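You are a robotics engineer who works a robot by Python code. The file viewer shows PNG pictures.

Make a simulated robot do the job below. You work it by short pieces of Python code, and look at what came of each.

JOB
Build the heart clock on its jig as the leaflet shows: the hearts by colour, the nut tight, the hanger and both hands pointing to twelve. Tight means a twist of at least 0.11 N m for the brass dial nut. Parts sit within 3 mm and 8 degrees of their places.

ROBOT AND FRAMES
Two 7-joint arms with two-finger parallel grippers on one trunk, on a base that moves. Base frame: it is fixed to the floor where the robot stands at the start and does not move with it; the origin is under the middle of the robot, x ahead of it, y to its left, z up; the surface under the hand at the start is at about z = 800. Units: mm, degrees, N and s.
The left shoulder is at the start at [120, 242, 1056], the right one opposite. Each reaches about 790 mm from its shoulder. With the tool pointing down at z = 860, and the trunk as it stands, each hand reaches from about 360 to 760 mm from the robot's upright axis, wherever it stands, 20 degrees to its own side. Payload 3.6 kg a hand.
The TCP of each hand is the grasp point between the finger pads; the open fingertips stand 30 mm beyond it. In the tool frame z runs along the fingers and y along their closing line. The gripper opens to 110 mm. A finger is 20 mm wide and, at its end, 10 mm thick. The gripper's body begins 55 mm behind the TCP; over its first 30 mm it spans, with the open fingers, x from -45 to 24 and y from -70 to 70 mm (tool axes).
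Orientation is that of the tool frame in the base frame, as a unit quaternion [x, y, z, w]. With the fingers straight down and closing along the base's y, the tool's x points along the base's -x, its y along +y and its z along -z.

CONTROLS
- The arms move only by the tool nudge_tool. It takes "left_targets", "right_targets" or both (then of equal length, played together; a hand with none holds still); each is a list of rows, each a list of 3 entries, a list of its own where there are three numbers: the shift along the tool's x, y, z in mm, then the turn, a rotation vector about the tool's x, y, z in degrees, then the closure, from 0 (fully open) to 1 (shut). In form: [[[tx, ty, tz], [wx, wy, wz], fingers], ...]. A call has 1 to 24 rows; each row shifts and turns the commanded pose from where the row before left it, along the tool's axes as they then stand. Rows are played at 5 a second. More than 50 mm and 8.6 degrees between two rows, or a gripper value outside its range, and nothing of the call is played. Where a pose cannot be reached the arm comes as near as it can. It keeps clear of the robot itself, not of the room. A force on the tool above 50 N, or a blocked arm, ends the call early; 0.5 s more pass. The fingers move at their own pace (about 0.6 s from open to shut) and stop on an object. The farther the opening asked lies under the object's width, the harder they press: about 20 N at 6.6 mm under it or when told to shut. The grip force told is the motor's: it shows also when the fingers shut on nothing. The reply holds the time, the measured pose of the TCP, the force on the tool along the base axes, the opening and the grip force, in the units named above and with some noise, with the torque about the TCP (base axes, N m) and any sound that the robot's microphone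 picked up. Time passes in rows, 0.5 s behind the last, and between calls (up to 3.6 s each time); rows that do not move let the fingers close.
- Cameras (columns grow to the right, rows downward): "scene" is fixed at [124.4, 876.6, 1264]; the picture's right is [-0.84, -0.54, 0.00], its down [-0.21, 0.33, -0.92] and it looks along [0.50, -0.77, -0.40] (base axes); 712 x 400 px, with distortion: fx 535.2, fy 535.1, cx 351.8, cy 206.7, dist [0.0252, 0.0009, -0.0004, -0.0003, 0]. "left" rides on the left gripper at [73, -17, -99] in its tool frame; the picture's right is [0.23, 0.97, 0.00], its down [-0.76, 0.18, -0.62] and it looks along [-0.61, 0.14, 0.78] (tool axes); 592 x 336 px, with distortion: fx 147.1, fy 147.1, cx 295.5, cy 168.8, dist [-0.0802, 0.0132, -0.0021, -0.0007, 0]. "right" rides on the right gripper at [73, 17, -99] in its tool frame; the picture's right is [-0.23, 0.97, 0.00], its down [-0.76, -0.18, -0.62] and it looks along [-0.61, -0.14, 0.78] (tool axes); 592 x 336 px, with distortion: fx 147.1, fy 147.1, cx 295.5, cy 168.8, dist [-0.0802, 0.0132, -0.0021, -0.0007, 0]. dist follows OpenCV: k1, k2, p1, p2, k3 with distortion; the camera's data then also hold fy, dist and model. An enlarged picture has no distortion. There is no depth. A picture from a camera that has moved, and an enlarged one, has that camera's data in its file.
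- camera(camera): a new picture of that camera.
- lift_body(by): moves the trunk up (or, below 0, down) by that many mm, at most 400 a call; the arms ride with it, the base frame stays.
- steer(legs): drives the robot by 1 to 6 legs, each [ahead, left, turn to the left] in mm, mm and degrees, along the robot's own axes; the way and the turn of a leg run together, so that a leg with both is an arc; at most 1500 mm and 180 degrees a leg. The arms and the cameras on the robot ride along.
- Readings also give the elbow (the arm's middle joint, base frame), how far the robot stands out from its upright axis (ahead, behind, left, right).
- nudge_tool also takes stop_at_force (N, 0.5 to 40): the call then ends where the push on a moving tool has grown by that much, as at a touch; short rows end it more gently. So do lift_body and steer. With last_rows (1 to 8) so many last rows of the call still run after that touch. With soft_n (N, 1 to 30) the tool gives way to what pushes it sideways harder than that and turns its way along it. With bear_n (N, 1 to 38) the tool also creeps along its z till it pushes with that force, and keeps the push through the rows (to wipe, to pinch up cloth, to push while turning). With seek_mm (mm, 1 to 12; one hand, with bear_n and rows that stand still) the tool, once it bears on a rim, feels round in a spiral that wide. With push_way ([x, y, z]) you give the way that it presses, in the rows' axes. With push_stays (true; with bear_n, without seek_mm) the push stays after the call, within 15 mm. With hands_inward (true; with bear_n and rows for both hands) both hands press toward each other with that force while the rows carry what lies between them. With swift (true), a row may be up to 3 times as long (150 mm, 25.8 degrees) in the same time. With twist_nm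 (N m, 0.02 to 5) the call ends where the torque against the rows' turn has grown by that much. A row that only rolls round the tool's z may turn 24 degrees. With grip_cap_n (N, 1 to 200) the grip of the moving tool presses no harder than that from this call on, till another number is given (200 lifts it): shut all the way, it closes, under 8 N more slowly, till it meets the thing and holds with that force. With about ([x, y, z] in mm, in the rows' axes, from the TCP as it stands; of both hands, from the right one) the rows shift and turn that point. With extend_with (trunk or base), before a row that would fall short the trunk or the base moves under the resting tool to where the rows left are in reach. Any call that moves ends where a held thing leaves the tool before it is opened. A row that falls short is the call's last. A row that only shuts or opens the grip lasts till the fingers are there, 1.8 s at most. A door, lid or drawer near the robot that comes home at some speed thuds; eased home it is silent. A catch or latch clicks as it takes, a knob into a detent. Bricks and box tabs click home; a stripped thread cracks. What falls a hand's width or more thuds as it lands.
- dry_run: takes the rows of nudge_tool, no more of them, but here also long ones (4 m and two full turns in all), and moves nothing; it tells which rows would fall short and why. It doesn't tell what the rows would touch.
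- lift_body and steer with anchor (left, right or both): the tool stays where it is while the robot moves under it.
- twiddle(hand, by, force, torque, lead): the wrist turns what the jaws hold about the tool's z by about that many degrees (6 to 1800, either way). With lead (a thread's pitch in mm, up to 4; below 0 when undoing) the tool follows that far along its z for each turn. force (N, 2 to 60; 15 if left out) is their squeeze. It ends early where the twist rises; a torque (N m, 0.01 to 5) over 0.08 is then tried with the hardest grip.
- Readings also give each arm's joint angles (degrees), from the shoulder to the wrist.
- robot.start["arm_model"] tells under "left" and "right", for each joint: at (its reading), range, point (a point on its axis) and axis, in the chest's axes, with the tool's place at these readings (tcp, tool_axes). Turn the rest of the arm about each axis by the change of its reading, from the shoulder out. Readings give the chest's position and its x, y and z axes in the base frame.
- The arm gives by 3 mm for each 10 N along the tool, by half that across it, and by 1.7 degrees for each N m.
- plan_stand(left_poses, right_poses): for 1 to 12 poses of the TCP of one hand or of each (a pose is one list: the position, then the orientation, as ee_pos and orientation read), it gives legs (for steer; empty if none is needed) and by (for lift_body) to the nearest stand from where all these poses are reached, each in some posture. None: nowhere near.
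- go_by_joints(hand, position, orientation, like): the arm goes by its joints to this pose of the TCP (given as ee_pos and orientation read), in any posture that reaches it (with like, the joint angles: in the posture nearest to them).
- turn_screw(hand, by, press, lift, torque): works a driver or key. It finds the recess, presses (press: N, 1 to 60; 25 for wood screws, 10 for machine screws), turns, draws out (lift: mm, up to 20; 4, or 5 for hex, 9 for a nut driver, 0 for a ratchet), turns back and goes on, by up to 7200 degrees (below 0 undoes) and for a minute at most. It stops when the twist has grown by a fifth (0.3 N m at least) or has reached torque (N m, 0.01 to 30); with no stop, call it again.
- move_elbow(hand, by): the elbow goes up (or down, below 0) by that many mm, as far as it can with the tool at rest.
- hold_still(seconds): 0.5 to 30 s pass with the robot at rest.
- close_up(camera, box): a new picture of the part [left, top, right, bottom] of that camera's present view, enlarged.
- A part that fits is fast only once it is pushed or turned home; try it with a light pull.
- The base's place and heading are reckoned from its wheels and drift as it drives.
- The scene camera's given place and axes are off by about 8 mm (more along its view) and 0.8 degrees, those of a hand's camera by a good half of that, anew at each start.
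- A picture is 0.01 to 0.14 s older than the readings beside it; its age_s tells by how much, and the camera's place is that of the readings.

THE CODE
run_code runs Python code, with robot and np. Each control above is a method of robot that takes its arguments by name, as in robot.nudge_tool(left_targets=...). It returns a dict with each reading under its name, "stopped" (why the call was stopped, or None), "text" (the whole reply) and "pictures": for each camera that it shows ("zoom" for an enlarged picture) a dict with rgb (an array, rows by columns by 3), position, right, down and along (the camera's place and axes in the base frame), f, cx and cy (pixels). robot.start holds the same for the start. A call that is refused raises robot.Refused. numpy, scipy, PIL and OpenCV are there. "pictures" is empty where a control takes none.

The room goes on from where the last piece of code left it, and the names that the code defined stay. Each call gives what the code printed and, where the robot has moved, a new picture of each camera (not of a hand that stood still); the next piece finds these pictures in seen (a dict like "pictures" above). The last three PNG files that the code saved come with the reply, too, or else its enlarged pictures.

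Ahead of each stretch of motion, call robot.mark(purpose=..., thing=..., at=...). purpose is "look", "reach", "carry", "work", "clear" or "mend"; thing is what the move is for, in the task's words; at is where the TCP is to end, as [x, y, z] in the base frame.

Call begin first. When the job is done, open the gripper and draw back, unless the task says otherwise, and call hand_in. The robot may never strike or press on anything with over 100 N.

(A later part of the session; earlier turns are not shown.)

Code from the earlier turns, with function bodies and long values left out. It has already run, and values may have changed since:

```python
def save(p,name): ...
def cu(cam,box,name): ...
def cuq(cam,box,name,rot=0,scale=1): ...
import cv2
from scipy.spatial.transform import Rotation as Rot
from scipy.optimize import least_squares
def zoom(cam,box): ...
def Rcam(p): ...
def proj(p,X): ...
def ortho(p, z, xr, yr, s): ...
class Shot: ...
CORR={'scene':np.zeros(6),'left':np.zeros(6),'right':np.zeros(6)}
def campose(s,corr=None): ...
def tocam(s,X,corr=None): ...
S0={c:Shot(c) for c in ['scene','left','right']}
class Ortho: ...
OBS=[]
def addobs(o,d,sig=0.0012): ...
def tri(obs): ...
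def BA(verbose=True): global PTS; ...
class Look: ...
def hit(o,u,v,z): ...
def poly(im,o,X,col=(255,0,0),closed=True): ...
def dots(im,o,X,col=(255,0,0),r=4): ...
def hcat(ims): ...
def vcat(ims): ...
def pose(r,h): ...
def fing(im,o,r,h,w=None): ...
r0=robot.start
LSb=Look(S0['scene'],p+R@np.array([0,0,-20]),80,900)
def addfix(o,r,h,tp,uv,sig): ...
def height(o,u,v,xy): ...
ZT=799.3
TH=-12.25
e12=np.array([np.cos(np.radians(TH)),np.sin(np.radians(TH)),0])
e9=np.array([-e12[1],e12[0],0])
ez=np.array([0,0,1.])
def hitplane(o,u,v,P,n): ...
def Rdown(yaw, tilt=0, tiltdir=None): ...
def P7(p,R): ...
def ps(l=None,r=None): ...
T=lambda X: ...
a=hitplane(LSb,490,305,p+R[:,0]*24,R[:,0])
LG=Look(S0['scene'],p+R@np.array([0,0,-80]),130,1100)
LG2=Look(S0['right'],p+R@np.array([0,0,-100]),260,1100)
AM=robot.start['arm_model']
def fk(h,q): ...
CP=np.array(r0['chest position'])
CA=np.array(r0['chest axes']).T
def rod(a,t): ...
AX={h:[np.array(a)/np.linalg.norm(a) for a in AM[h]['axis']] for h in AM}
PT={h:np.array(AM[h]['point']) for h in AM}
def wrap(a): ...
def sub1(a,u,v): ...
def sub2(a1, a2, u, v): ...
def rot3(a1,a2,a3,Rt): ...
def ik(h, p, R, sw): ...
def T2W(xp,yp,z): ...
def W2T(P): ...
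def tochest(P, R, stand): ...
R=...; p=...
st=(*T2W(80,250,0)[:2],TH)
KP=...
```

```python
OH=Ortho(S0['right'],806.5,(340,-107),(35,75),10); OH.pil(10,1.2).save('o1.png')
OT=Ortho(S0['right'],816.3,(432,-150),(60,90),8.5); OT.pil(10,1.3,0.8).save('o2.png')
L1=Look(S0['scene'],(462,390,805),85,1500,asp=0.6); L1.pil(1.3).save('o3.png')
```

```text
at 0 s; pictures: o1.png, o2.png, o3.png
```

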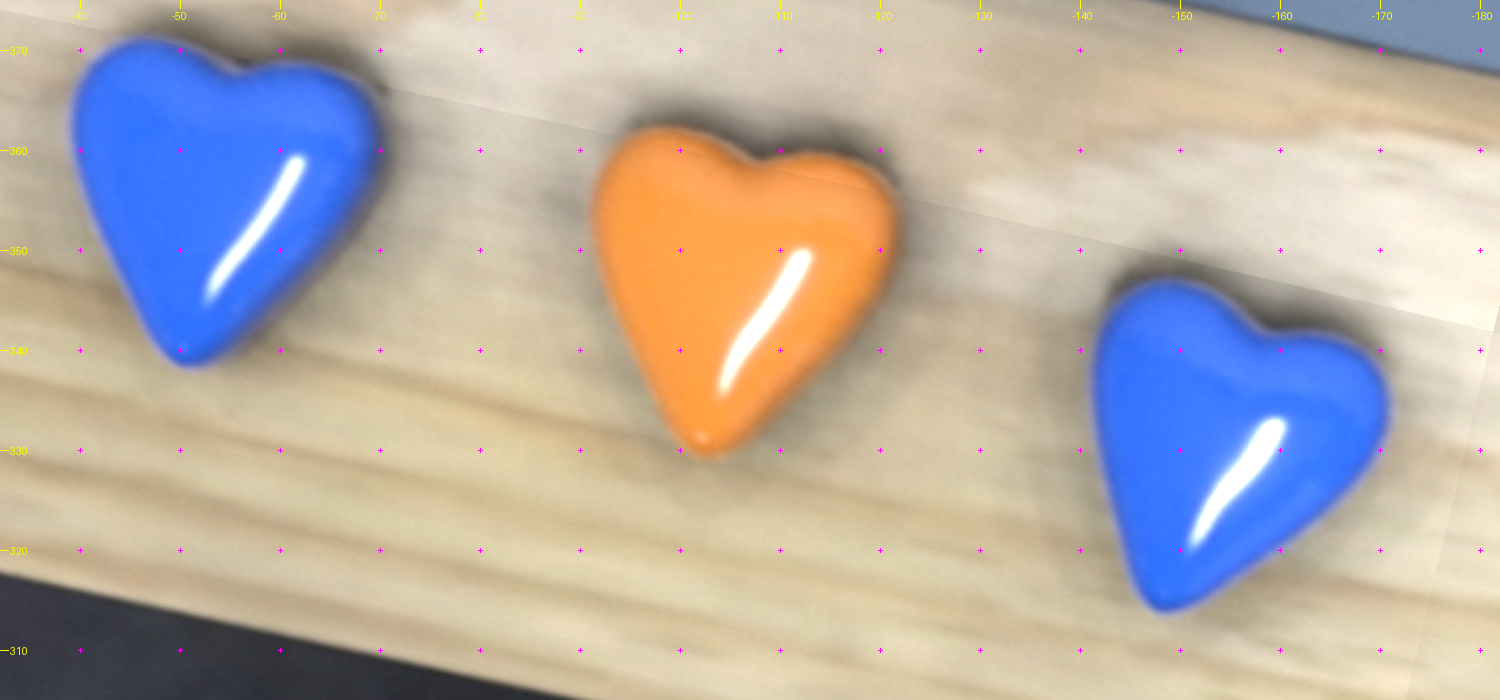

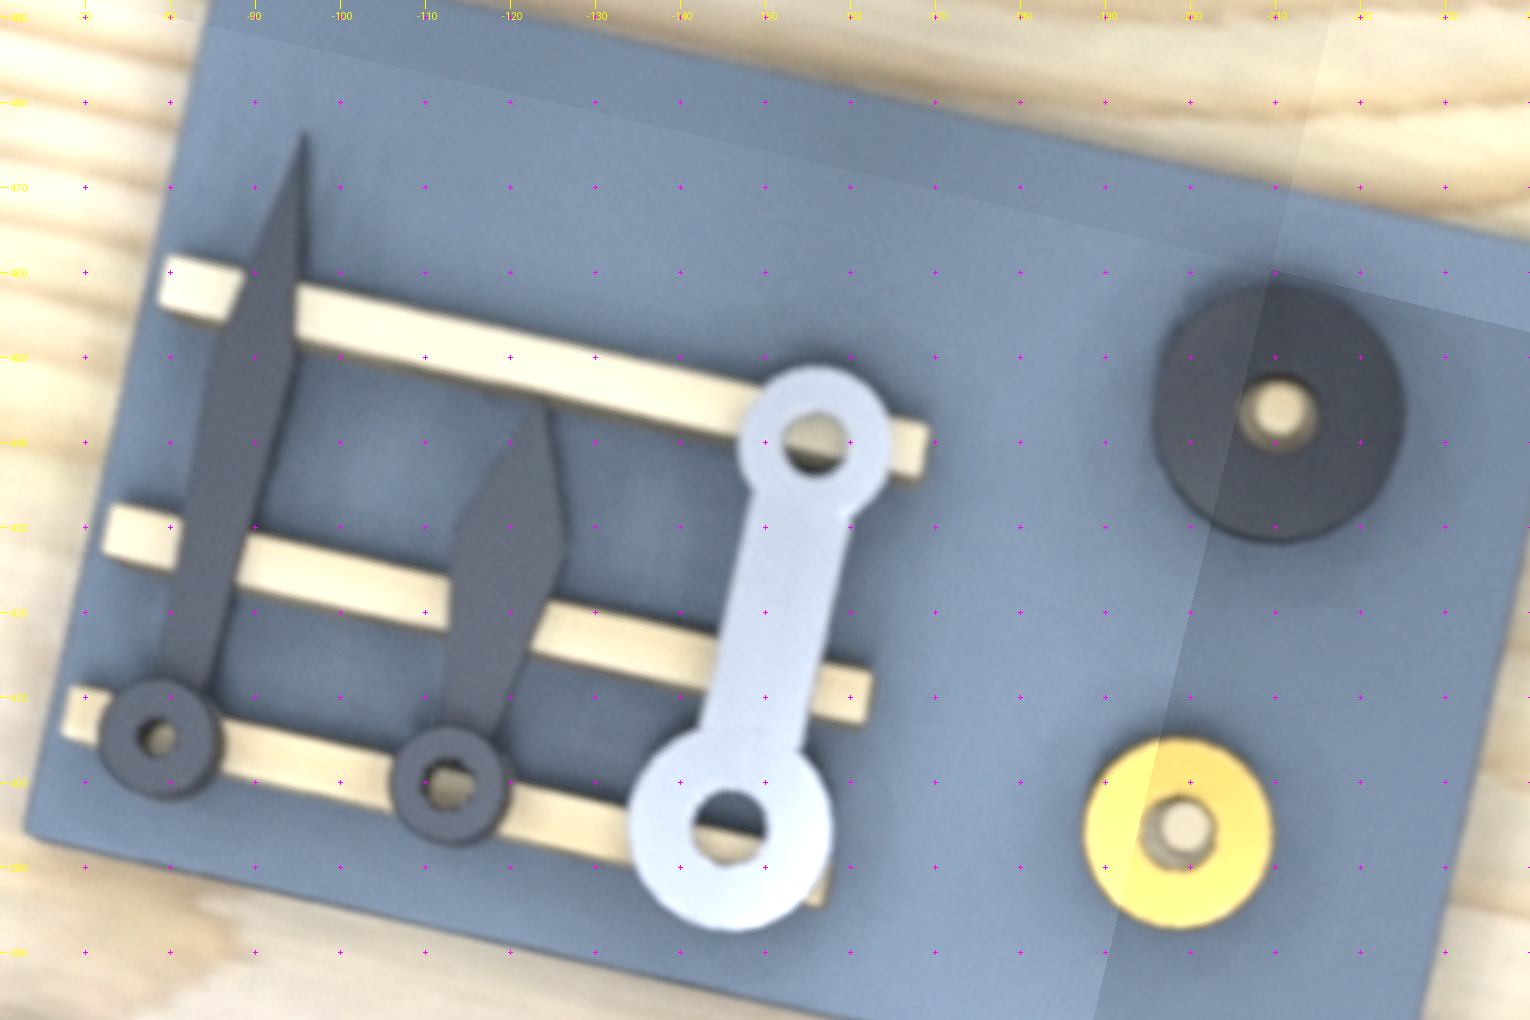

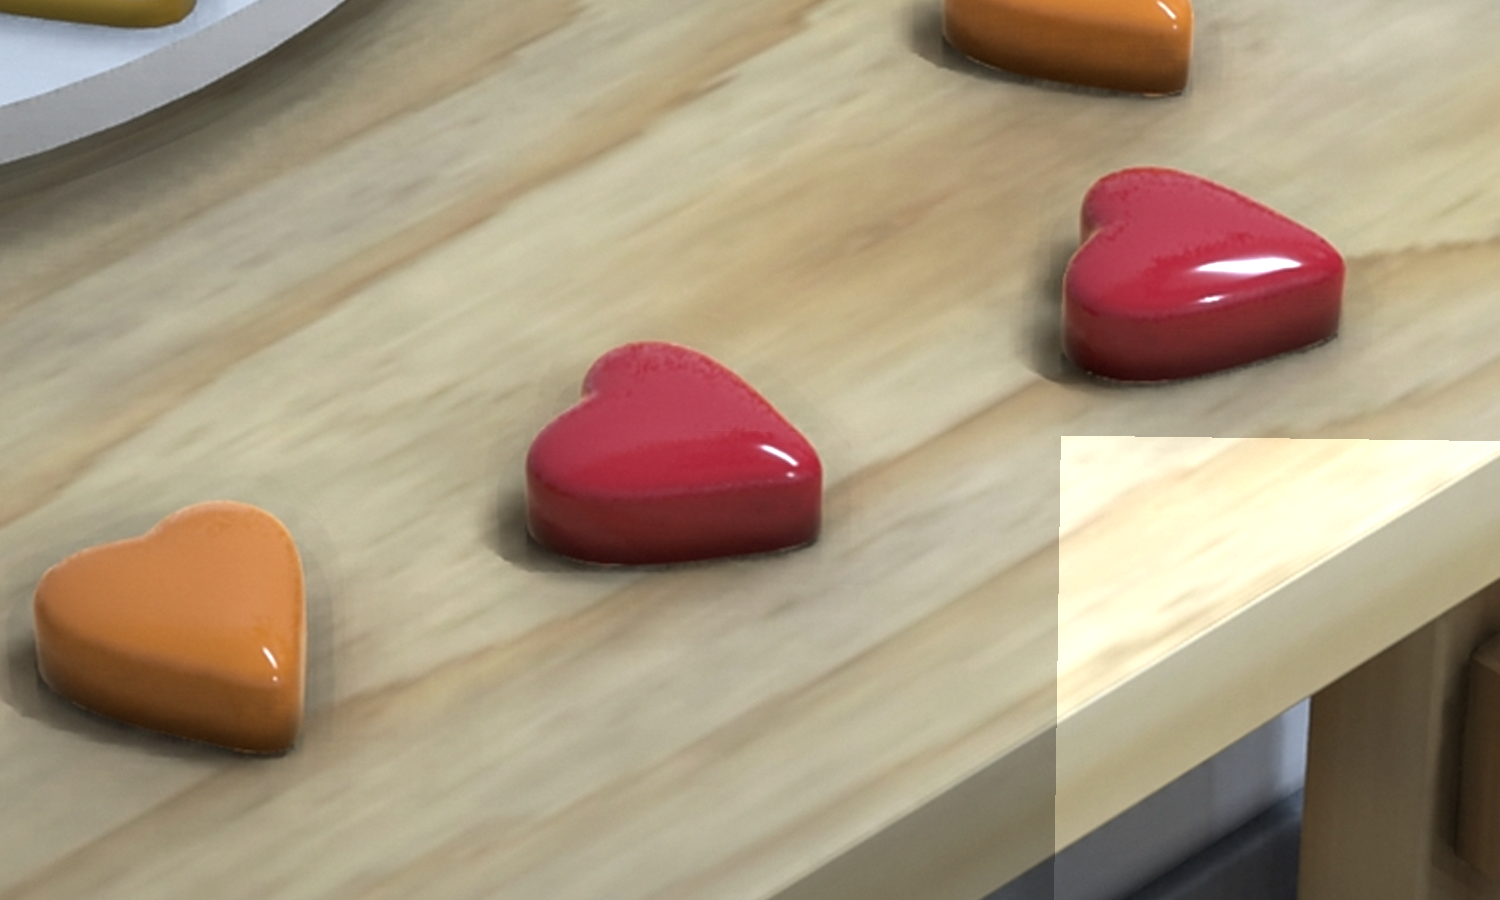

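```python
from scipy import ndimage as ndi
from scipy.optimize import minimize
def cmask(img,col):
    f=cv2.GaussianBlur(img,(0,0),1.0).astype(float)+3; r,g,b=f[...,0],f[...,1],f[...,2]
    if col=='blue': m=(b/r>1.9)&(b/g>1.45)
    elif col=='red': m=(r/g>1.9)&(b/g>0.85)
    elif col=='green': m=(g/r>1.35)&(g/b>1.13)
    elif col=='orange': m=(r/g>1.42)&(r/b>2.3)
    m=ndi.binary_opening(m,iterations=2); m=ndi.binary_closing(m,iterations=4); return ndi.binary_fill_holes(m)
def blob(m,uv):
    l,n=ndi.label(m)
    if n==0: return m
    yy,xx=np.nonzero(l); w=np.exp(-((xx-uv[0])**2+(yy-uv[1])**2)/(2*(m.shape[0]/8)**2)); k=np.argmax(np.bincount(l[yy,xx],w)); return l==k
o=Ortho(S0['right'],806.5,(332,-155),25,12); m=blob(cmask(o.img,'blue'),(300,300))
cs=cv2.findContours(m.astype(np.uint8),cv2.RETR_EXTERNAL,cv2.CHAIN_APPROX_NONE)[0][0][:,0,:]
Pc=o.P(cs[:,0],cs[:,1])[:,:2]; yy,xx=np.nonzero(m); c0=o.P(xx.mean(),yy.mean())[:2]
ang=np.arctan2(*(Pc-c0).T[::-1]); rad=np.linalg.norm(Pc-c0,axis=1); k=np.argsort(ang)
rf=lambda a:np.interp((a+np.pi)%(2*np.pi)-np.pi,ang[k],rad[k],period=2*np.pi)
A=np.radians(np.arange(0,360,3.))
th=min(np.radians(np.arange(-40,0,0.1)),key=lambda t:((rf(t+A)-rf(t-A))**2).sum()); print(np.degrees(th),c0)
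rr=(rf(th+A)+rf(th-A))/2
HS=np.stack([rr*np.cos(A),rr*np.sin(A)],1)   # x toward lobes, origin at centroid
print(HS.min(0),HS.max(0), 'widest at x',HS[np.argmax(HS[:,1])],'lobe top',HS[np.argmax(HS[:,0])])
for a in range(0,100,5):
    d=np.array([-np.sin(np.radians(a)),np.cos(np.radians(a))]); t=np.array([d[1],-d[0]]); s=HS@d
    print(a,round(s.max()-s.min(),2),'mid',round((s.max()+s.min())/2,2),'contact+',(HS@t)[s>s.max()-0.15].round(1)[[0,-1]],'contact-',(HS@t)[s<s.min()+0.15].round(1)[[0,-1]])
def R2(t): t=np.radians(t); return np.array([[np.cos(t),-np.sin(t)],[np.sin(t),np.cos(t)]])
HN=np.roll(HS,-1,0)-np.roll(HS,1,0); HN=np.stack([HN[:,1],-HN[:,0]],1); HN/=np.linalg.norm(HN,axis=1,keepdims=True)
def heart_sil(x,zb,C):
    P=HS@R2(x[2]).T+x[:2]; N=HN@R2(x[2]).T; v=C[:2]-P; v/=np.linalg.norm(v,axis=1,keepdims=True)
    f=(N*v).sum(1); z=np.where(f>0,zb+0.7,zb+9.8)
    return np.c_[P,z],f
def fit_heart(shots,col,x0,zb,name=None,hw=30,s=8,fetch=True,topo=False):
    os_=[];sd=[]
    for sh in shots:
        o=Ortho(sh,zb+5,x0[:2],hw,s,fetch=fetch); m=blob(cmask(o.img,col),(hw*s,hw*s)); os_.append(o)
        sd.append((ndi.distance_transform_edt(~m)-ndi.distance_transform_edt(m))/s)
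    def res(x):
        r=[]
        for o,d in zip(os_,sd):
            P,f=heart_sil(x,zb,campose(o.shot)[0]); uv=o.uv(P)
            r.append(ndi.map_coordinates(d,[uv[:,1],uv[:,0]],order=1,mode='nearest')*np.clip(np.abs(f)*3,0,1))
        return np.concatenate(r)
    best=min((least_squares(res,np.array([x0[0],x0[1],x0[2]+dt]),loss='cauchy',f_scale=0.4,diff_step=None,x_scale=[1,1,3],method='trf',jac=lambda x:np.stack([(res(x+e)-res(x-e))/(2*np.linalg.norm(e)) for e in np.diag([.1,.1,.3])],1)) for dt in (-12,0,12)),key=lambda s:s.cost)
    ims=[]
    for o in os_:
        im=o.pil(None,1.3); P,f=heart_sil(best.x,zb,campose(o.shot)[0]); dots(im,o,P,(255,255,255),0); ims.append(im)
    return best.x,np.median(np.abs(best.fun)),ims
H0=dict(rF=('red',812,347,'sr'),bF=('blue',828,284,'sr'),gF=('green',843,228,'s'),o1=('orange',490,447,'sl'),r1=('red',465,393,'slr'),r2=('red',438,332,'slr'),o2=('orange',481,285,'slr'),
        b1=('blue',356,-54,'sr'),o3=('orange',348,-106,'sr'),b2=('blue',332,-155,'sr'),g1=('green',563,-131,'slr'),g2=('green',530,-242,'slr'))
HP={};ims=[]
for n,(col,x,y,cs_) in H0.items():
    x_,e,im=fit_heart([S0[{'s':'scene','l':'left','r':'right'}[c]] for c in cs_],col,np.array([x,y,TH]),ZT,s=4)
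    HP[n]=x_; print(n,x_,W2T(np.r_[x_[:2],0])[:2],round(x_[2]-TH,1),round(e,2)); ims+=im
vcat([hcat(ims[i:i+7]) for i in range(0,len(ims),7)]).save('o1.png')
```

```text
-20.499999999999723 [ 331.42 -154.24]
[-18.45 -14.86] [12.86 14.86] widest at x [ 5.7  14.86] lobe top [12.86  7.42]
0 29.71 mid -0.0 contact+ [6.6 4. ] contact- [4.  6.6]
5 29.67 mid -0.48 contact+ [7.  4.4] contact- [3.5 6.2]
10 29.56 mid -0.93 contact+ [7.3 3.9] contact- [3.  5.7]
15 29.43 mid -1.34 contact+ [6.8 4.3] contact- [2.5 5.2]
20 29.19 mid -1.75 contact+ [7.1 3.2] contact- [2.  3.8]
25 29.02 mid -2.09 contact+ [6.5 1.5] contact- [1.4 3.2]
30 28.88 mid -2.3 contact+ [ 4.6 -2.6] contact- [0.  2.6]
35 29.0 mid -2.31 contact+ [  1.1 -11.3] contact- [-0.6  1.2]
40 29.87 mid -1.87 contact+ [ -9.1 -11.3] contact- [-1.2  0.6]
45 30.65 mid -1.4 contact+ [ -9.  -11.2] contact- [-2.6 -0. ]
50 31.34 mid -0.91 contact+ [ -7.8 -10. ] contact- [-3.2 -0.6]
55 31.96 mid -0.41 contact+ [-7.5 -9.7] contact- [-3.8 -2. ]
60 32.39 mid 0.09 contact+ [-7.2 -8.3] contact- [-4.3 -2.5]
65 32.69 mid 0.6 contact+ [-5.8 -6.8] contact- [-5.7 -3.9]
70 32.75 mid 1.11 contact+ [-5.3 -6.3] contact- [-6.2 -4.4]
75 32.64 mid 1.56 contact+ [-3.8 -4.8] contact- [-7.5 -5.7]
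80 32.36 mid 1.99 contact+ [-2.2 -3.2] contact- [-7.8 -6. ]
85 31.91 mid 2.43 contact+ [-0.6 -1.6] contact- [-9.  -6.3]
90 31.31 mid 2.8 contact+ [0. 0.] contact- [ 5.7 -5.7]
95 31.91 mid 2.43 contact+ [1.6 0.6] contact- [6.3 9. ]
rF [817.42 350.65 -33.78] [724.41 516.1 ] -21.5 0.85
bF [834.49 290.93   3.67] [753.76 461.36] 15.9 0.7
gF [849.6  231.76 -15.3 ] [781.08 406.75] -3.0 1.15
o1 [493.76 451.21 -21.6 ] [386.78 545.7 ] -9.4 0.5
r1 [468.82 396.65  11.14] [373.99 487.09] 23.4 0.53
r2 [439.94 332.3   24.37] [359.41 418.08] 36.6 0.78
o2 [483.31 287.6  -16.36] [411.28 383.6 ] -4.1 0.76
b1 [356.66 -53.32 -10.08] [359.86  23.57] 2.2 0.77
o3 [ 346.87 -103.7    -9.93] [360.98 -27.74] 2.3 0.73
b2 [ 331.63 -154.35  -20.67] [356.83 -80.47] -8.4 0.4
g1 [ 565.21 -134.04   16.61] [580.78 -11.06] 28.9 0.59
g2 [ 530.03 -241.04   -0.42] [ 569.1  -123.09] 11.8 0.56
at 0 s; pictures: o1.png
```

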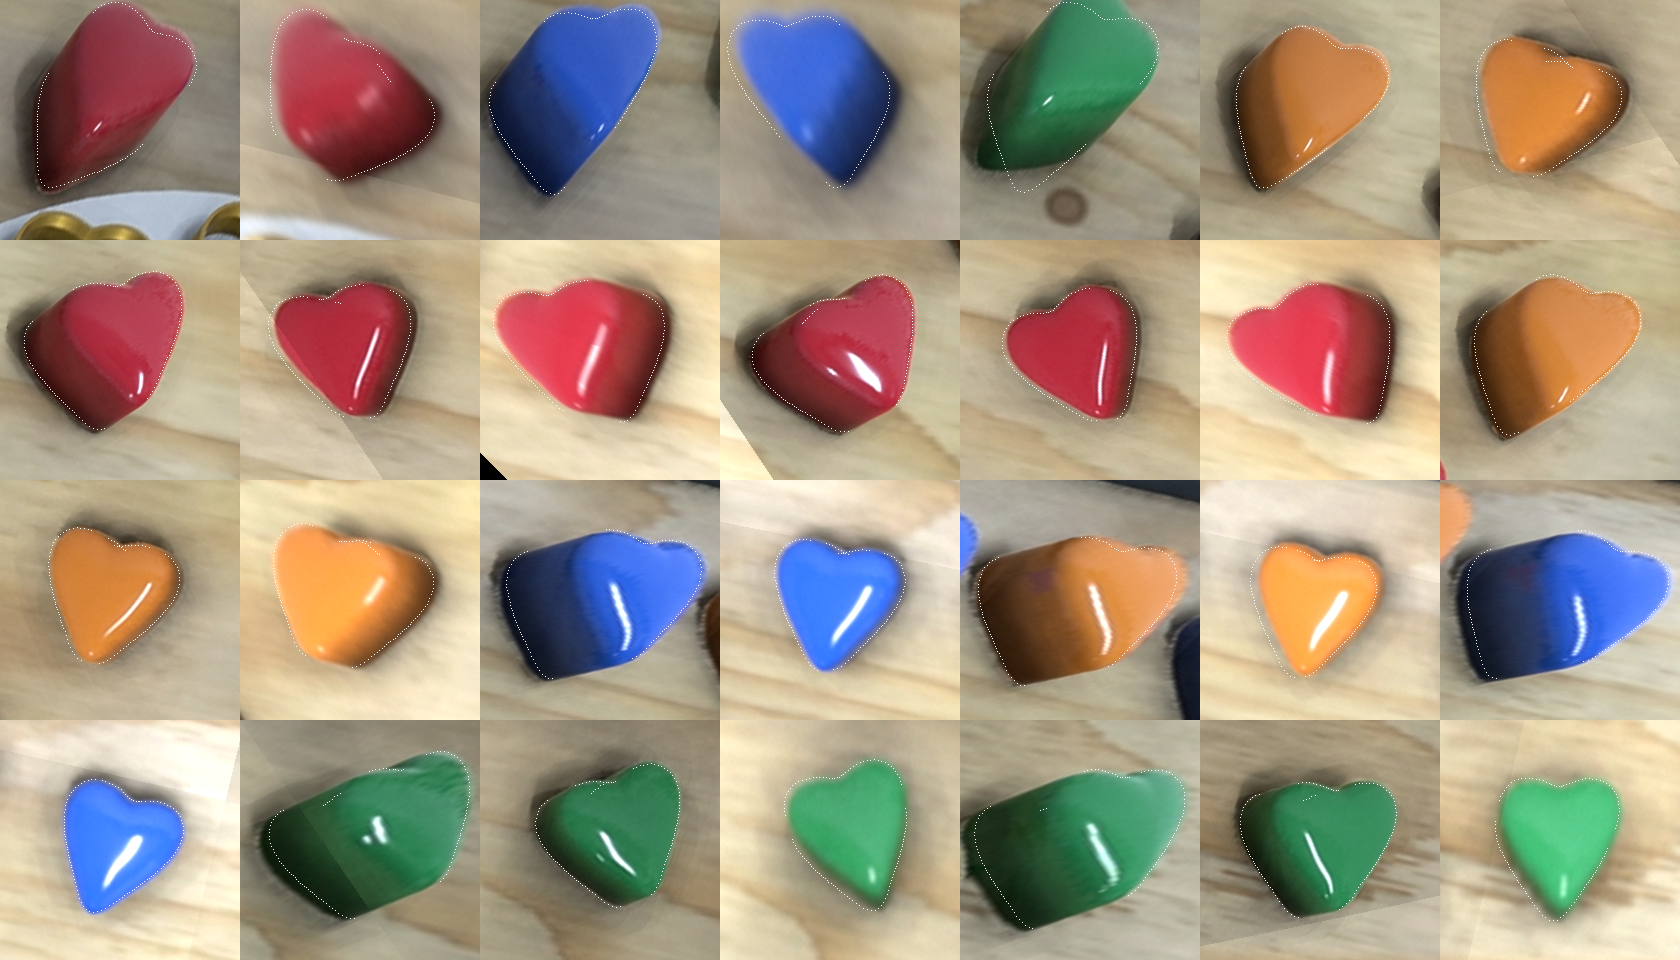

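```python
HP['gF']=np.array([849,232,-50.])
from scipy.spatial.transform import Slerp
LAST=dict(robot.start)
def cur(h): return pose(LAST,h)
def rel_rows(p0,R0,poses,grips):
    rows=[];p,R=p0,R0
    for (q,Q),g in zip(poses,grips):
        rows.append([[float(x) for x in R.T@(q-p)],[float(x) for x in Rot.from_matrix(R.T@Q).as_rotvec(degrees=True)],float(np.clip(g,0,1))]); p,R=q,Q
    return rows
def emu(P,R,stand):
    Rb=Rot.from_euler('z',stand[2],degrees=True).as_matrix(); return Rb.T@(P-np.array([stand[0],stand[1],0])),Rb.T@R
def dry(h,poses,stand=None):
    if stand is not None: poses=[emu(P,R,stand) for P,R in poses]
    rows=rel_rows(*cur(h),poses,[0.5]*len(poses))
    return robot.dry_run(**{h+'_targets':rows})
ST=(*T2W(88,290,0)[:2],TH); print(ST)
Rz=lambda a,t=0,d=None:Rdown(TH+a,t,None if d is None else TH+d)
x=dry('left',[(T2W(700,360,900),Rz(0)),(T2W(736,333,832),Rz(0)),(T2W(700,340,900),Rz(0)),(T2W(461,206,900),Rz(0)),(T2W(461,206,845),Rz(0)),(T2W(570,596,900),Rz(0)),(T2W(570,596,836),Rz(0)),(T2W(461,316,900),Rz(0)),(T2W(461,316,856),Rz(0)),(T2W(781,407,834),Rz(-35)),(T2W(754,461,834),Rz(16)),(T2W(724,516,834),Rz(-21))],ST); print(x['text'])
x=dry('right',[(T2W(437,-60,900),Rz(0)),(T2W(437,-60,843),Rz(0)),(T2W(487,206,900),Rz(0)),(T2W(461,206,860),Rz(0)),(T2W(428,-112,843),Rz(0)),(T2W(570,376,900),Rz(0)),(T2W(570,376,836),Rz(0)),(T2W(461,96,900),Rz(0)),(T2W(461,96,856),Rz(0)),(T2W(581,-11,834),Rz(29)),(T2W(569,-123,834),Rz(12))],ST); print(x['text'])
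```

```text
(np.float64(147.52786229408517), np.float64(264.7253857244096), -12.25)
every row is in reach
right hand would fall short: row 5, 6, 7, 10, 11 (row 5: joint 4 at its end (1 is at the shoulder); short by 183.0 mm and 0.0 degrees; another posture of the arm reaches the last pose; with extend_with the robot looks for a place from which the rows are in reach)
at 0 s; pictures: scene
```

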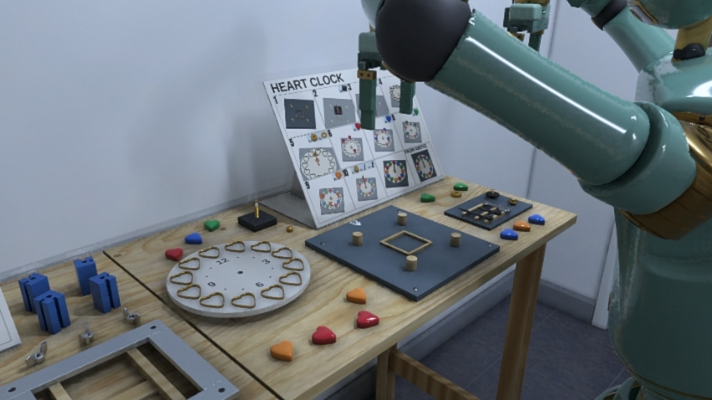

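```python
for nm,seq in dict(
 washer=[(T2W(478,-112,900),Rz(0)),(T2W(428,-112,843),Rz(0)),(T2W(490,0,900),Rz(0)),(T2W(490,100,900),Rz(0)),(T2W(461,206,870),Rz(0))],
 dial0=[(T2W(490,100,900),Rz(0)),(T2W(570,376,900),Rz(0)),(T2W(570,376,836),Rz(0))],
 dial90=[(T2W(490,100,900),Rz(0)),(T2W(570,376,900),Rz(90)),(T2W(570,376,836),Rz(90)),(T2W(461,96,900),Rz(90)),(T2W(461,96,856),Rz(90))],
 dialm90=[(T2W(490,100,900),Rz(0)),(T2W(570,376,900),Rz(-90)),(T2W(570,376,836),Rz(-90)),(T2W(461,96,900),Rz(-90)),(T2W(461,96,856),Rz(-90))],
 dial30=[(T2W(490,100,900),Rz(0)),(T2W(515,390,900),Rz(60)),(T2W(515,390,836),Rz(60)),(T2W(406,110,900),Rz(60)),(T2W(406,110,856),Rz(60))],
 green=[(T2W(581,-11,900),Rz(29)),(T2W(581,-11,834),Rz(29)),(T2W(569,-123,834),Rz(12))]).items():
    print(nm,dry('right',seq,ST)['text'])
for nm,seq in dict(
 dialm90=[(T2W(570,596,900),Rz(-90)),(T2W(570,596,836),Rz(-90)),(T2W(461,316,900),Rz(-90)),(T2W(461,316,856),Rz(-90))],
 dial90=[(T2W(570,596,900),Rz(90)),(T2W(570,596,836),Rz(90)),(T2W(461,316,900),Rz(90)),(T2W(461,316,856),Rz(90))]).items():
    print('L',nm,dry('left',seq,ST)['text'])
def showik(h,P,R,st,sws=(30,50,70,90)):
    for sw in sws:
        print(h,sw,[np.round(q).astype(int).tolist() for q in ik(h,*tochest(P,R,st),sw) if q[1]<90 and (q[5]<0)==(h=='left')])
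showik('right',T2W(570,376,836),Rz(0),ST); showik('right',T2W(461,96,856),Rz(0),ST); showik('left',T2W(570,596,836),Rz(0),ST);showik('left',T2W(461,316,856),Rz(0),ST)
```

```text
washer right hand would fall short: row 1, 2 (row 1: joint 1, 7 at its end (1 is at the shoulder); short by 55.0 mm and 0.0 degrees; another posture of the arm reaches the last pose; with extend_with the robot looks for a place from which the rows are in reach)
dial0 right hand would fall short: row 2, 3 (row 2: the arm would meet the other arm; short by 28.0 mm and 0.0 degrees; the last pose is in reach with the trunk moved by 50.0 mm; with extend_with the robot looks for a place from which the rows are in reach)
dial90 right hand would fall short: row 2, 3, 4, 5 (row 2: joint 7 at its end (1 is at the shoulder); short by 112.0 mm and 35.0 degrees; another posture of the arm reaches the last pose; with extend_with the robot looks for a place from which the rows are in reach)
dialm90 right hand would fall short: row 2, 3 (row 2: the arm would meet the other arm; short by 31.0 mm and 9.0 degrees; another posture of the arm reaches the last pose; with extend_with the robot looks for a place from which the rows are in reach)
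dial30 right hand would fall short: row 4, 5 (row 4: joint 4 at its end (1 is at the shoulder); short by 50.0 mm and 0.0 degrees; the last pose is in reach with the trunk moved by 100.0 mm; with extend_with the robot looks for a place from which the rows are in reach)
green right hand would fall short: row 1, 2, 3 (row 1: joint 7 at its end (1 is at the shoulder); short by 110.0 mm and 14.0 degrees; another posture of the arm reaches the last pose; with extend_with the robot looks for a place from which the rows are in reach)
L dialm90 every row is in reach
L dial90 every row is in reach
right 30 [[138, -18, -134, 83, -56, 59, -127]]
right 50 [[128, -10, -121, 83, -81, 72, -121]]
right 70 [[116, -5, -107, 83, -103, 88, -121]]
right 90 [[104, -3, -92, 83, -126, 106, -128]]
right 30 [[162, 21, -157, 141, -80, 37, -113]]
right 50 [[152, 37, -143, 141, -97, 59, -112]]
right 70 [[133, 49, -122, 141, -111, 83, -118]]
right 90 [[105, 55, -91, 141, -127, 109, -129]]
left 30 [[156, 31, -170, 116, 136, -43, 48]]
left 50 [[150, 46, -155, 116, 124, -62, 64]]
left 70 [[133, 59, -130, 116, 120, -83, 75]]
left 90 [[100, 65, -88, 116, 120, -106, 85]]
left 30 [[153, -2, -132, 125, 134, -42, 102]]
left 50 [[139, 8, -121, 125, 124, -62, 118]]
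left 70 [[123, 15, -107, 125, 121, -84, 130]]
left 90 [[105, 18, -91, 125, 123, -108, 141]]
at 0 s; pictures: scene
```

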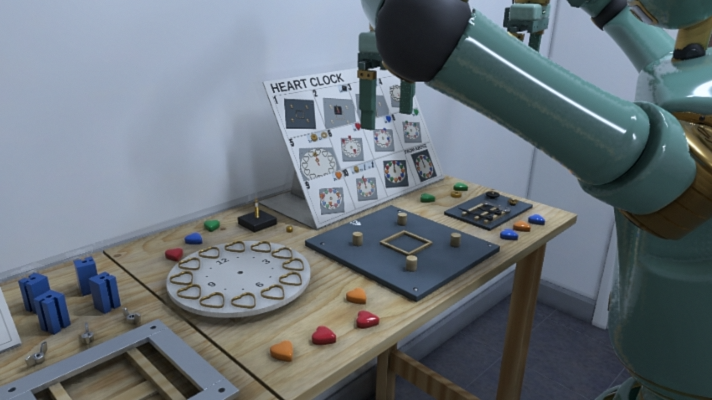

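```python
def show(r,h=None):
    ks=['stopped','time_s']+[f'{x}_{k}' for x in ([h] if h else ['left','right']) for k in ['ee_pos','force','ft_torque','grip_width','grip_force','joint angles']]
    print({k:r[k] for k in ks if k in r})
robot.mark(purpose='reach',thing='clock movement',at=[680,320,1079])
r=robot.steer(legs=[[118.7,277.8,-12.15]]); LAST=r; print(r['text'])
```

```text
time_s: 2.6
left_ee_pos: [675.2, 325.0, 1078.5]
left_orientation: [0.102, 0.995, 0.0, -0.001]
left_force: [0.1, 0.0, -0.3]
left_ft_torque: [0.01, 0.04, -0.02]
left_grip_width: 110.1
left_grip_force: 0.0
left_joint angles: [140.3, 34.9, -97.3, 94.8, 162.4, -124.5, 104.2]
left_elbow: [564.9, 583.3, 1205.2]
right_ee_pos: [508.0, -15.6, 1107.0]
right_orientation: [0.102, 0.995, 0.0, -0.001]
right_force: [0.2, -0.1, -0.5]
right_ft_torque: [-0.04, 0.01, -0.04]
right_grip_width: 109.7
right_grip_force: 0.2
right_joint angles: [143.0, 47.5, -86.5, 112.7, -105.7, 136.7, -160.1]
right_elbow: [352.7, -237.6, 1197.4]
trunk travel left (down, up): [-175.0, 588.0]
robot x, y, heading: [146.6, 263.9, -11.6]
stands out: [565.0, 319.0, 465.0, 516.0]
chest position: [242.8, 245.2, 1061.7]
chest axes: [[0.9394, -0.1946, -0.2822], [0.2027, 0.9792, -0.0003], [0.2764, -0.0569, 0.9593]]
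at 3 s; pictures: scene, right, left
```

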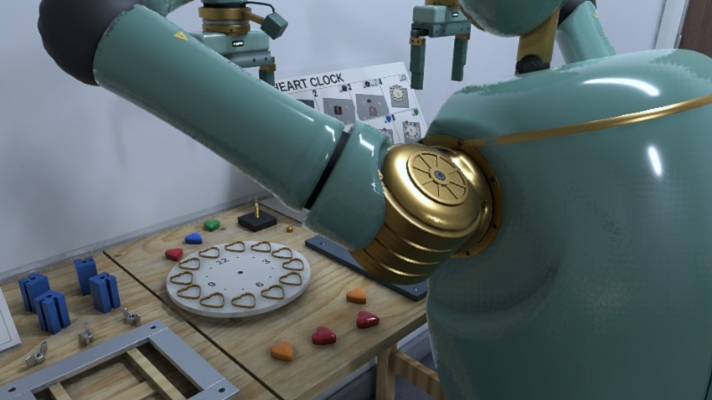

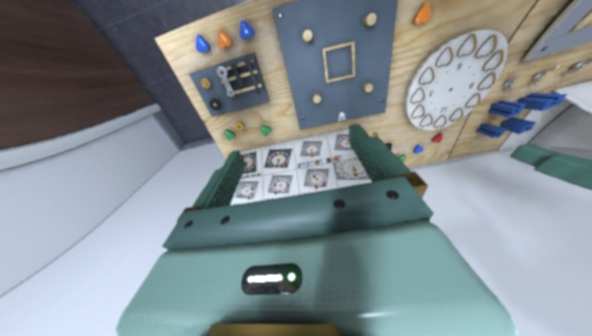

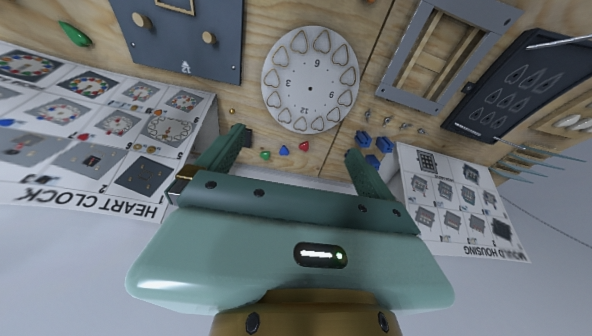

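```python
OFF=np.zeros(3)
for s in S0.values(): s.grp=0
def campose(s,corr=None,off=None):
    c=CORR[s.cam] if corr is None else corr
    C,R=s.pos+s.R.T@c[:3], Rot.from_rotvec(np.radians(c[3:])).as_matrix().T@s.R
    if getattr(s,'grp',1)==0 or s.cam=='scene':
        f=OFF if off is None else off
        Q=rod(ez,np.radians(f[2])); piv=np.array([500.,100,0]); C=Q@(C-piv)+piv+np.array([f[0],f[1],0]); R=R@Q.T
    return C,R
S1={c:Shot(c) for c in ['left','right']}
A1=Ortho(S1['left'],810,(660,290),(220,260),3); A1.pil(50).save('o1.png')
A2=Ortho(S1['right'],810,(540,100),(240,380),2); A2.pil(50).save('o2.png')
```

```text
at 3 s; pictures: o1.png, o2.png
```

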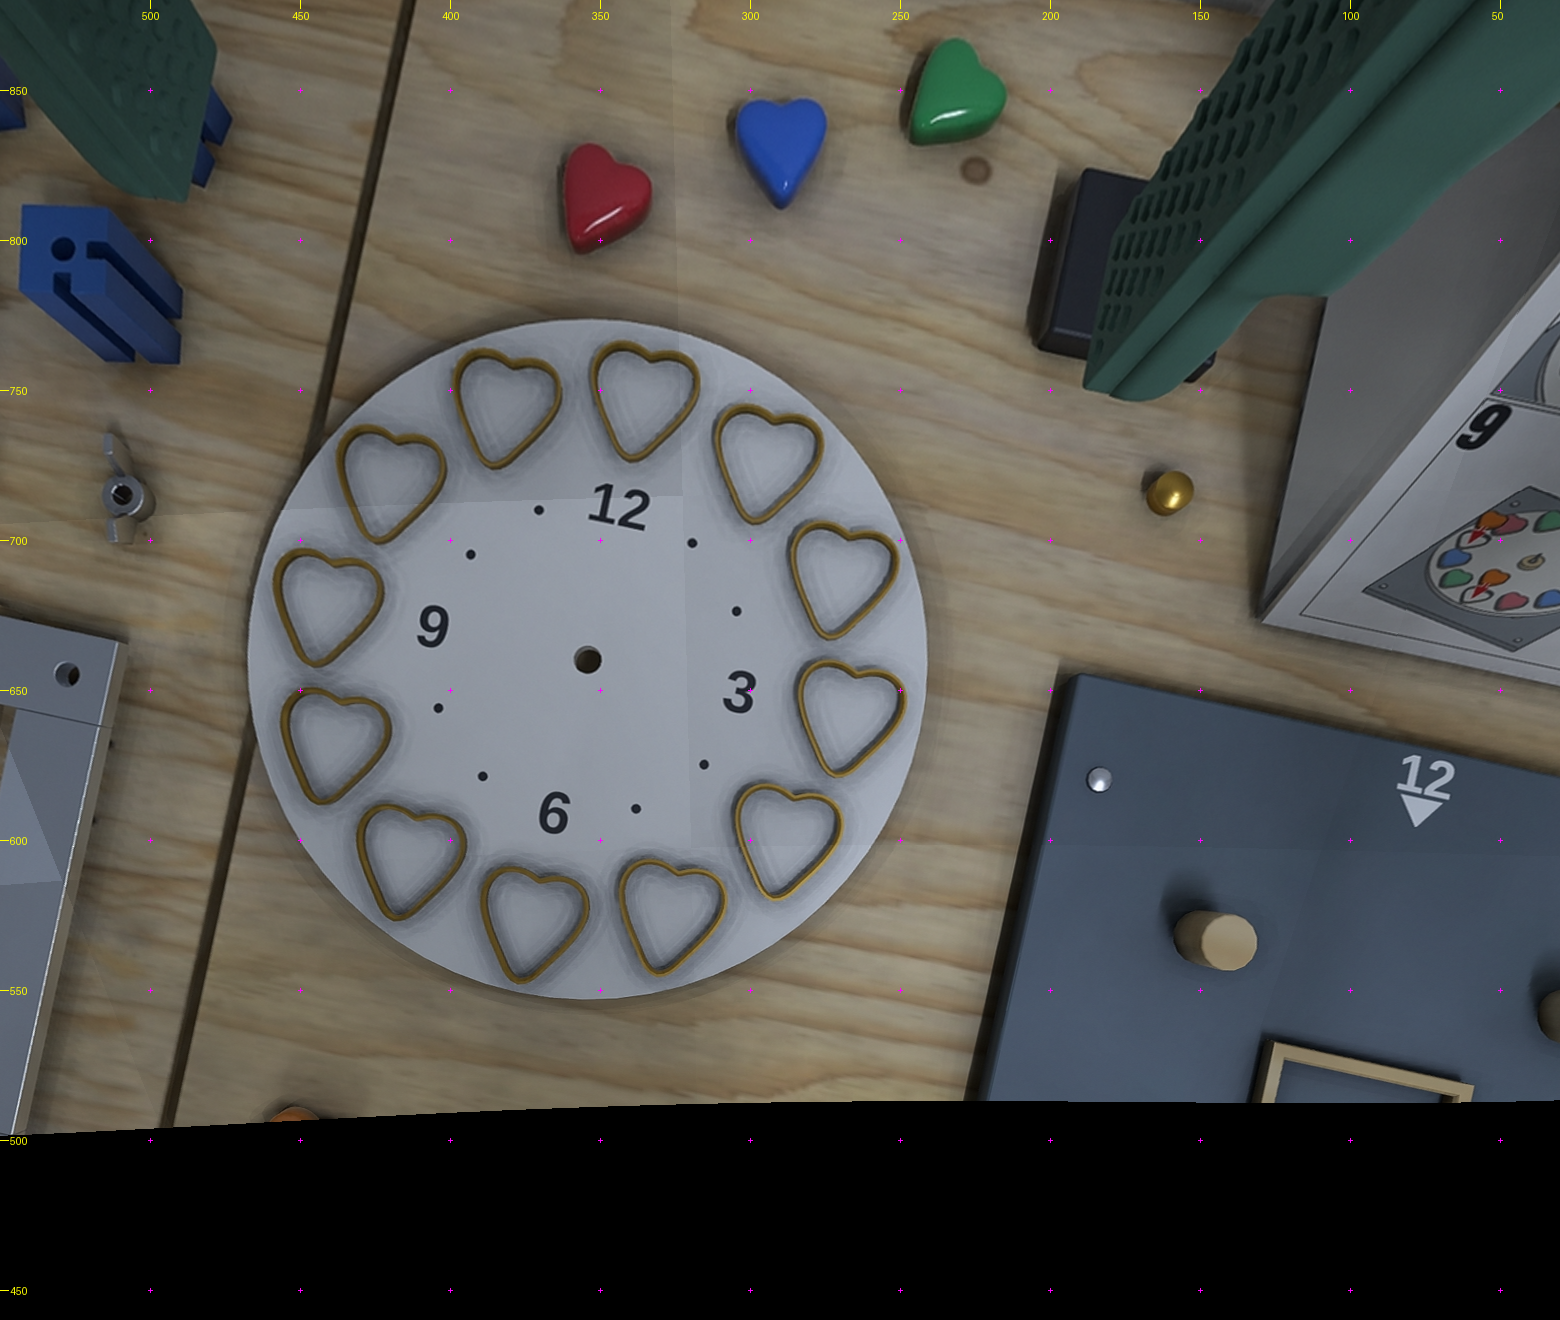

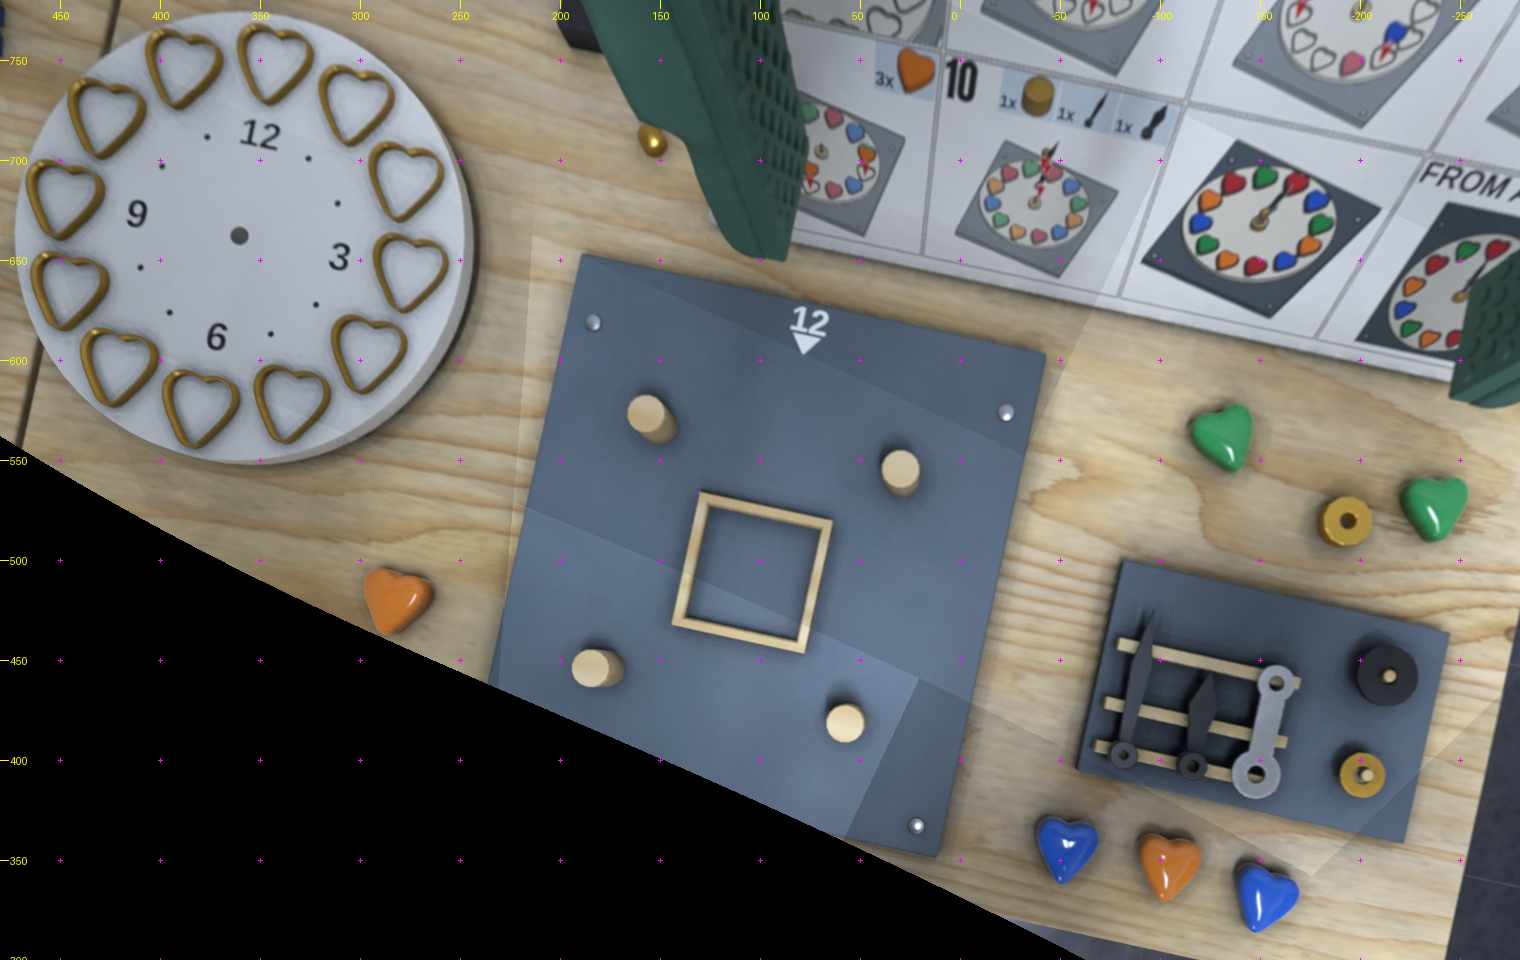

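```python
def gray(o,w=(1/3,1/3,1/3)): return np.log(o.img.astype(float)@np.array(w)+8)
def edge_pts(o,P,N,w=1.5,pol=0,wts=(1/3,1/3,1/3),sm=0.15,G=None):
    # P: (n,3) model points, N: (n,2) outward normals. returns offsets (mm) of strongest edge and strength. pol>0: brighter outside
    g=cv2.GaussianBlur(gray(o,wts) if G is None else G,(0,0),max(0.6,sm*o.s)); t=np.arange(-w,w+1e-6,0.05)
    Q=P[:,None,:]+t[None,:,None]*np.c_[N,np.zeros(len(N))][:,None,:]; uv=o.uv(Q)
    v=ndi.map_coordinates(g,[uv[...,1],uv[...,0]],order=3,mode='nearest'); d=np.gradient(v,0.05,axis=1)
    d=np.abs(d) if pol==0 else d*np.sign(pol); k=d.argmax(1); st=d.max(1); st[(k==0)|(k==len(t)-1)]=0
    return t[k],st
def fit_circle(shot,c,r,z,pol=0,w=1.5,s=10,arc=None,wts=(1/3,1/3,1/3),fixr=False,fetch=True,o=None):
    o=o or Ortho(shot,z,c[:2],r+w+3,s,fetch=fetch); c=np.array(c[:2],float)
    a=np.radians(np.arange(0,360,4.))
    if arc is not None: a=np.radians(np.concatenate([np.arange(x,y,3.) for x,y in arc]))
    N=np.stack([np.cos(a),np.sin(a)],1)
    for ww in (w,min(w,0.6)):
        t,st=edge_pts(o,np.c_[c+r*N,np.full(len(a),z)],N,ww,pol,wts); W=np.clip(st/(np.percentile(st,60)+1e-9),0,1)
        f=least_squares(lambda x:(N@x[:2]+(0 if fixr else x[2])-t)*W,np.zeros(3),loss='cauchy',f_scale=0.15); c=c+f.x[:2]; r=r+(0 if fixr else f.x[2])
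    im=o.pil(None,1.3,0.85); dots(im,o,np.c_[c+r*N,np.full(len(a),z)],(255,0,0),0); dots(im,o,np.r_[c,z])
    return np.r_[c,z],r,float(np.median(np.abs(f.fun))),im
def fit_dot(shot,c,fetch=True):
    o=Ortho(shot,c[2],c[:2],5,12,fetch=fetch); g=cv2.GaussianBlur(o.img.astype(float).mean(2),(0,0),1.5)
    bg=np.percentile(g,70); m=blob(g<(bg+g.min())/2,(60,60)); yy,xx=np.nonzero(m)
    return o.P(xx.mean(),yy.mean()),np.sqrt(m.sum()/np.pi)/12,bg/(g.min()+1)
def setobs(shot,name,X,sig):
    d=tocam(shot,X); OBS[:]=[o for o in OBS if not(o[0] is shot and o[1]==name)]; OBS.append((shot,name,d/np.linalg.norm(d),sig))
addobs(A1,dict(jFL=(1080,674),sFL=(1099,779),arrow=(1416,827),pFL=(1229,942),fFL=(1271,1041),fFR=(1474,1086),dhole=(587,659),d11=(539,510),d1=(692,543),d2=(736,611),d4=(704,764),d5=(636,808),d7=(483,776),d8=(438,708),d10=(471,554),g1=(67,674)))
addobs(A2,dict(jFL=(582,253),jFR=(1046,353),jNR=(937,857),sFL=(593,322),sFR=(1006,412),sNR=(916,826),arrow=(803,355),pFL=(646,413),pFR=(901,468),pNR=(845,723),pNL=(590,668),fFL=(700,491),fFR=(833,520),fNR=(804,653),fNL=(671,624),
  dhole=(239,236),d11=(207,136),d1=(308,158),d2=(337,203),d4=(316,304),d5=(271,334),d7=(169,312),d8=(140,267),d10=(162,166),nut=(1348,521),rpeg=(1390,676),hs=(1276,682),hb=(1256,774),mh=(1124,755),hh=(1193,766),tFL=(1124,560),tFR=(1449,632)))
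OBS[:]=[o for o in OBS if not(o[1]=='arrow' and o[0].cam=='scene')]
def obsP(o,z):
    C,R=campose(o[0]); d=R.T@o[2]; return C+d*(z-C[2])/d[2]
ims=[]
for o in list(OBS):
    sg=0.0003 if o[0].cam=='scene' else 0.0005
    if o[1][0]=='d' and o[1]!='dhole':
        X,r_,c_=fit_dot(o[0],obsP(o,820.6)); setobs(o[0],o[1],X,sg)
    elif o[1][0]=='p':
        X,r_,e,im=fit_circle(o[0],obsP(o,831.1),9,831.1,pol=-1,s=6); ims.append(im); print(o[0].cam,o[1],round(r_,2),round(e,2)); setobs(o[0],o[1],X,sg*1.5)
vcat([hcat(ims[i:i+8]) for i in range(0,len(ims),8)]).save('o1.png')
```

```text
scene pFL 8.92 0.11
scene pFR 8.92 0.1
scene pNR 8.89 0.11
scene pNL 8.92 0.08
left pFL 8.89 0.05
left pFR 8.82 0.04
left pNR 8.81 0.05
left pNL 8.92 0.04
right pFL 9.0 0.08
right pFR 9.02 0.06
right pNR 8.97 0.05
right pNL 8.95 0.06
left pFL 8.78 0.05
right pFL 8.94 0.05
right pFR 9.03 0.06
right pNR 9.02 0.07
right pNL 8.9 0.05
at 3 s; pictures: o1.png
```

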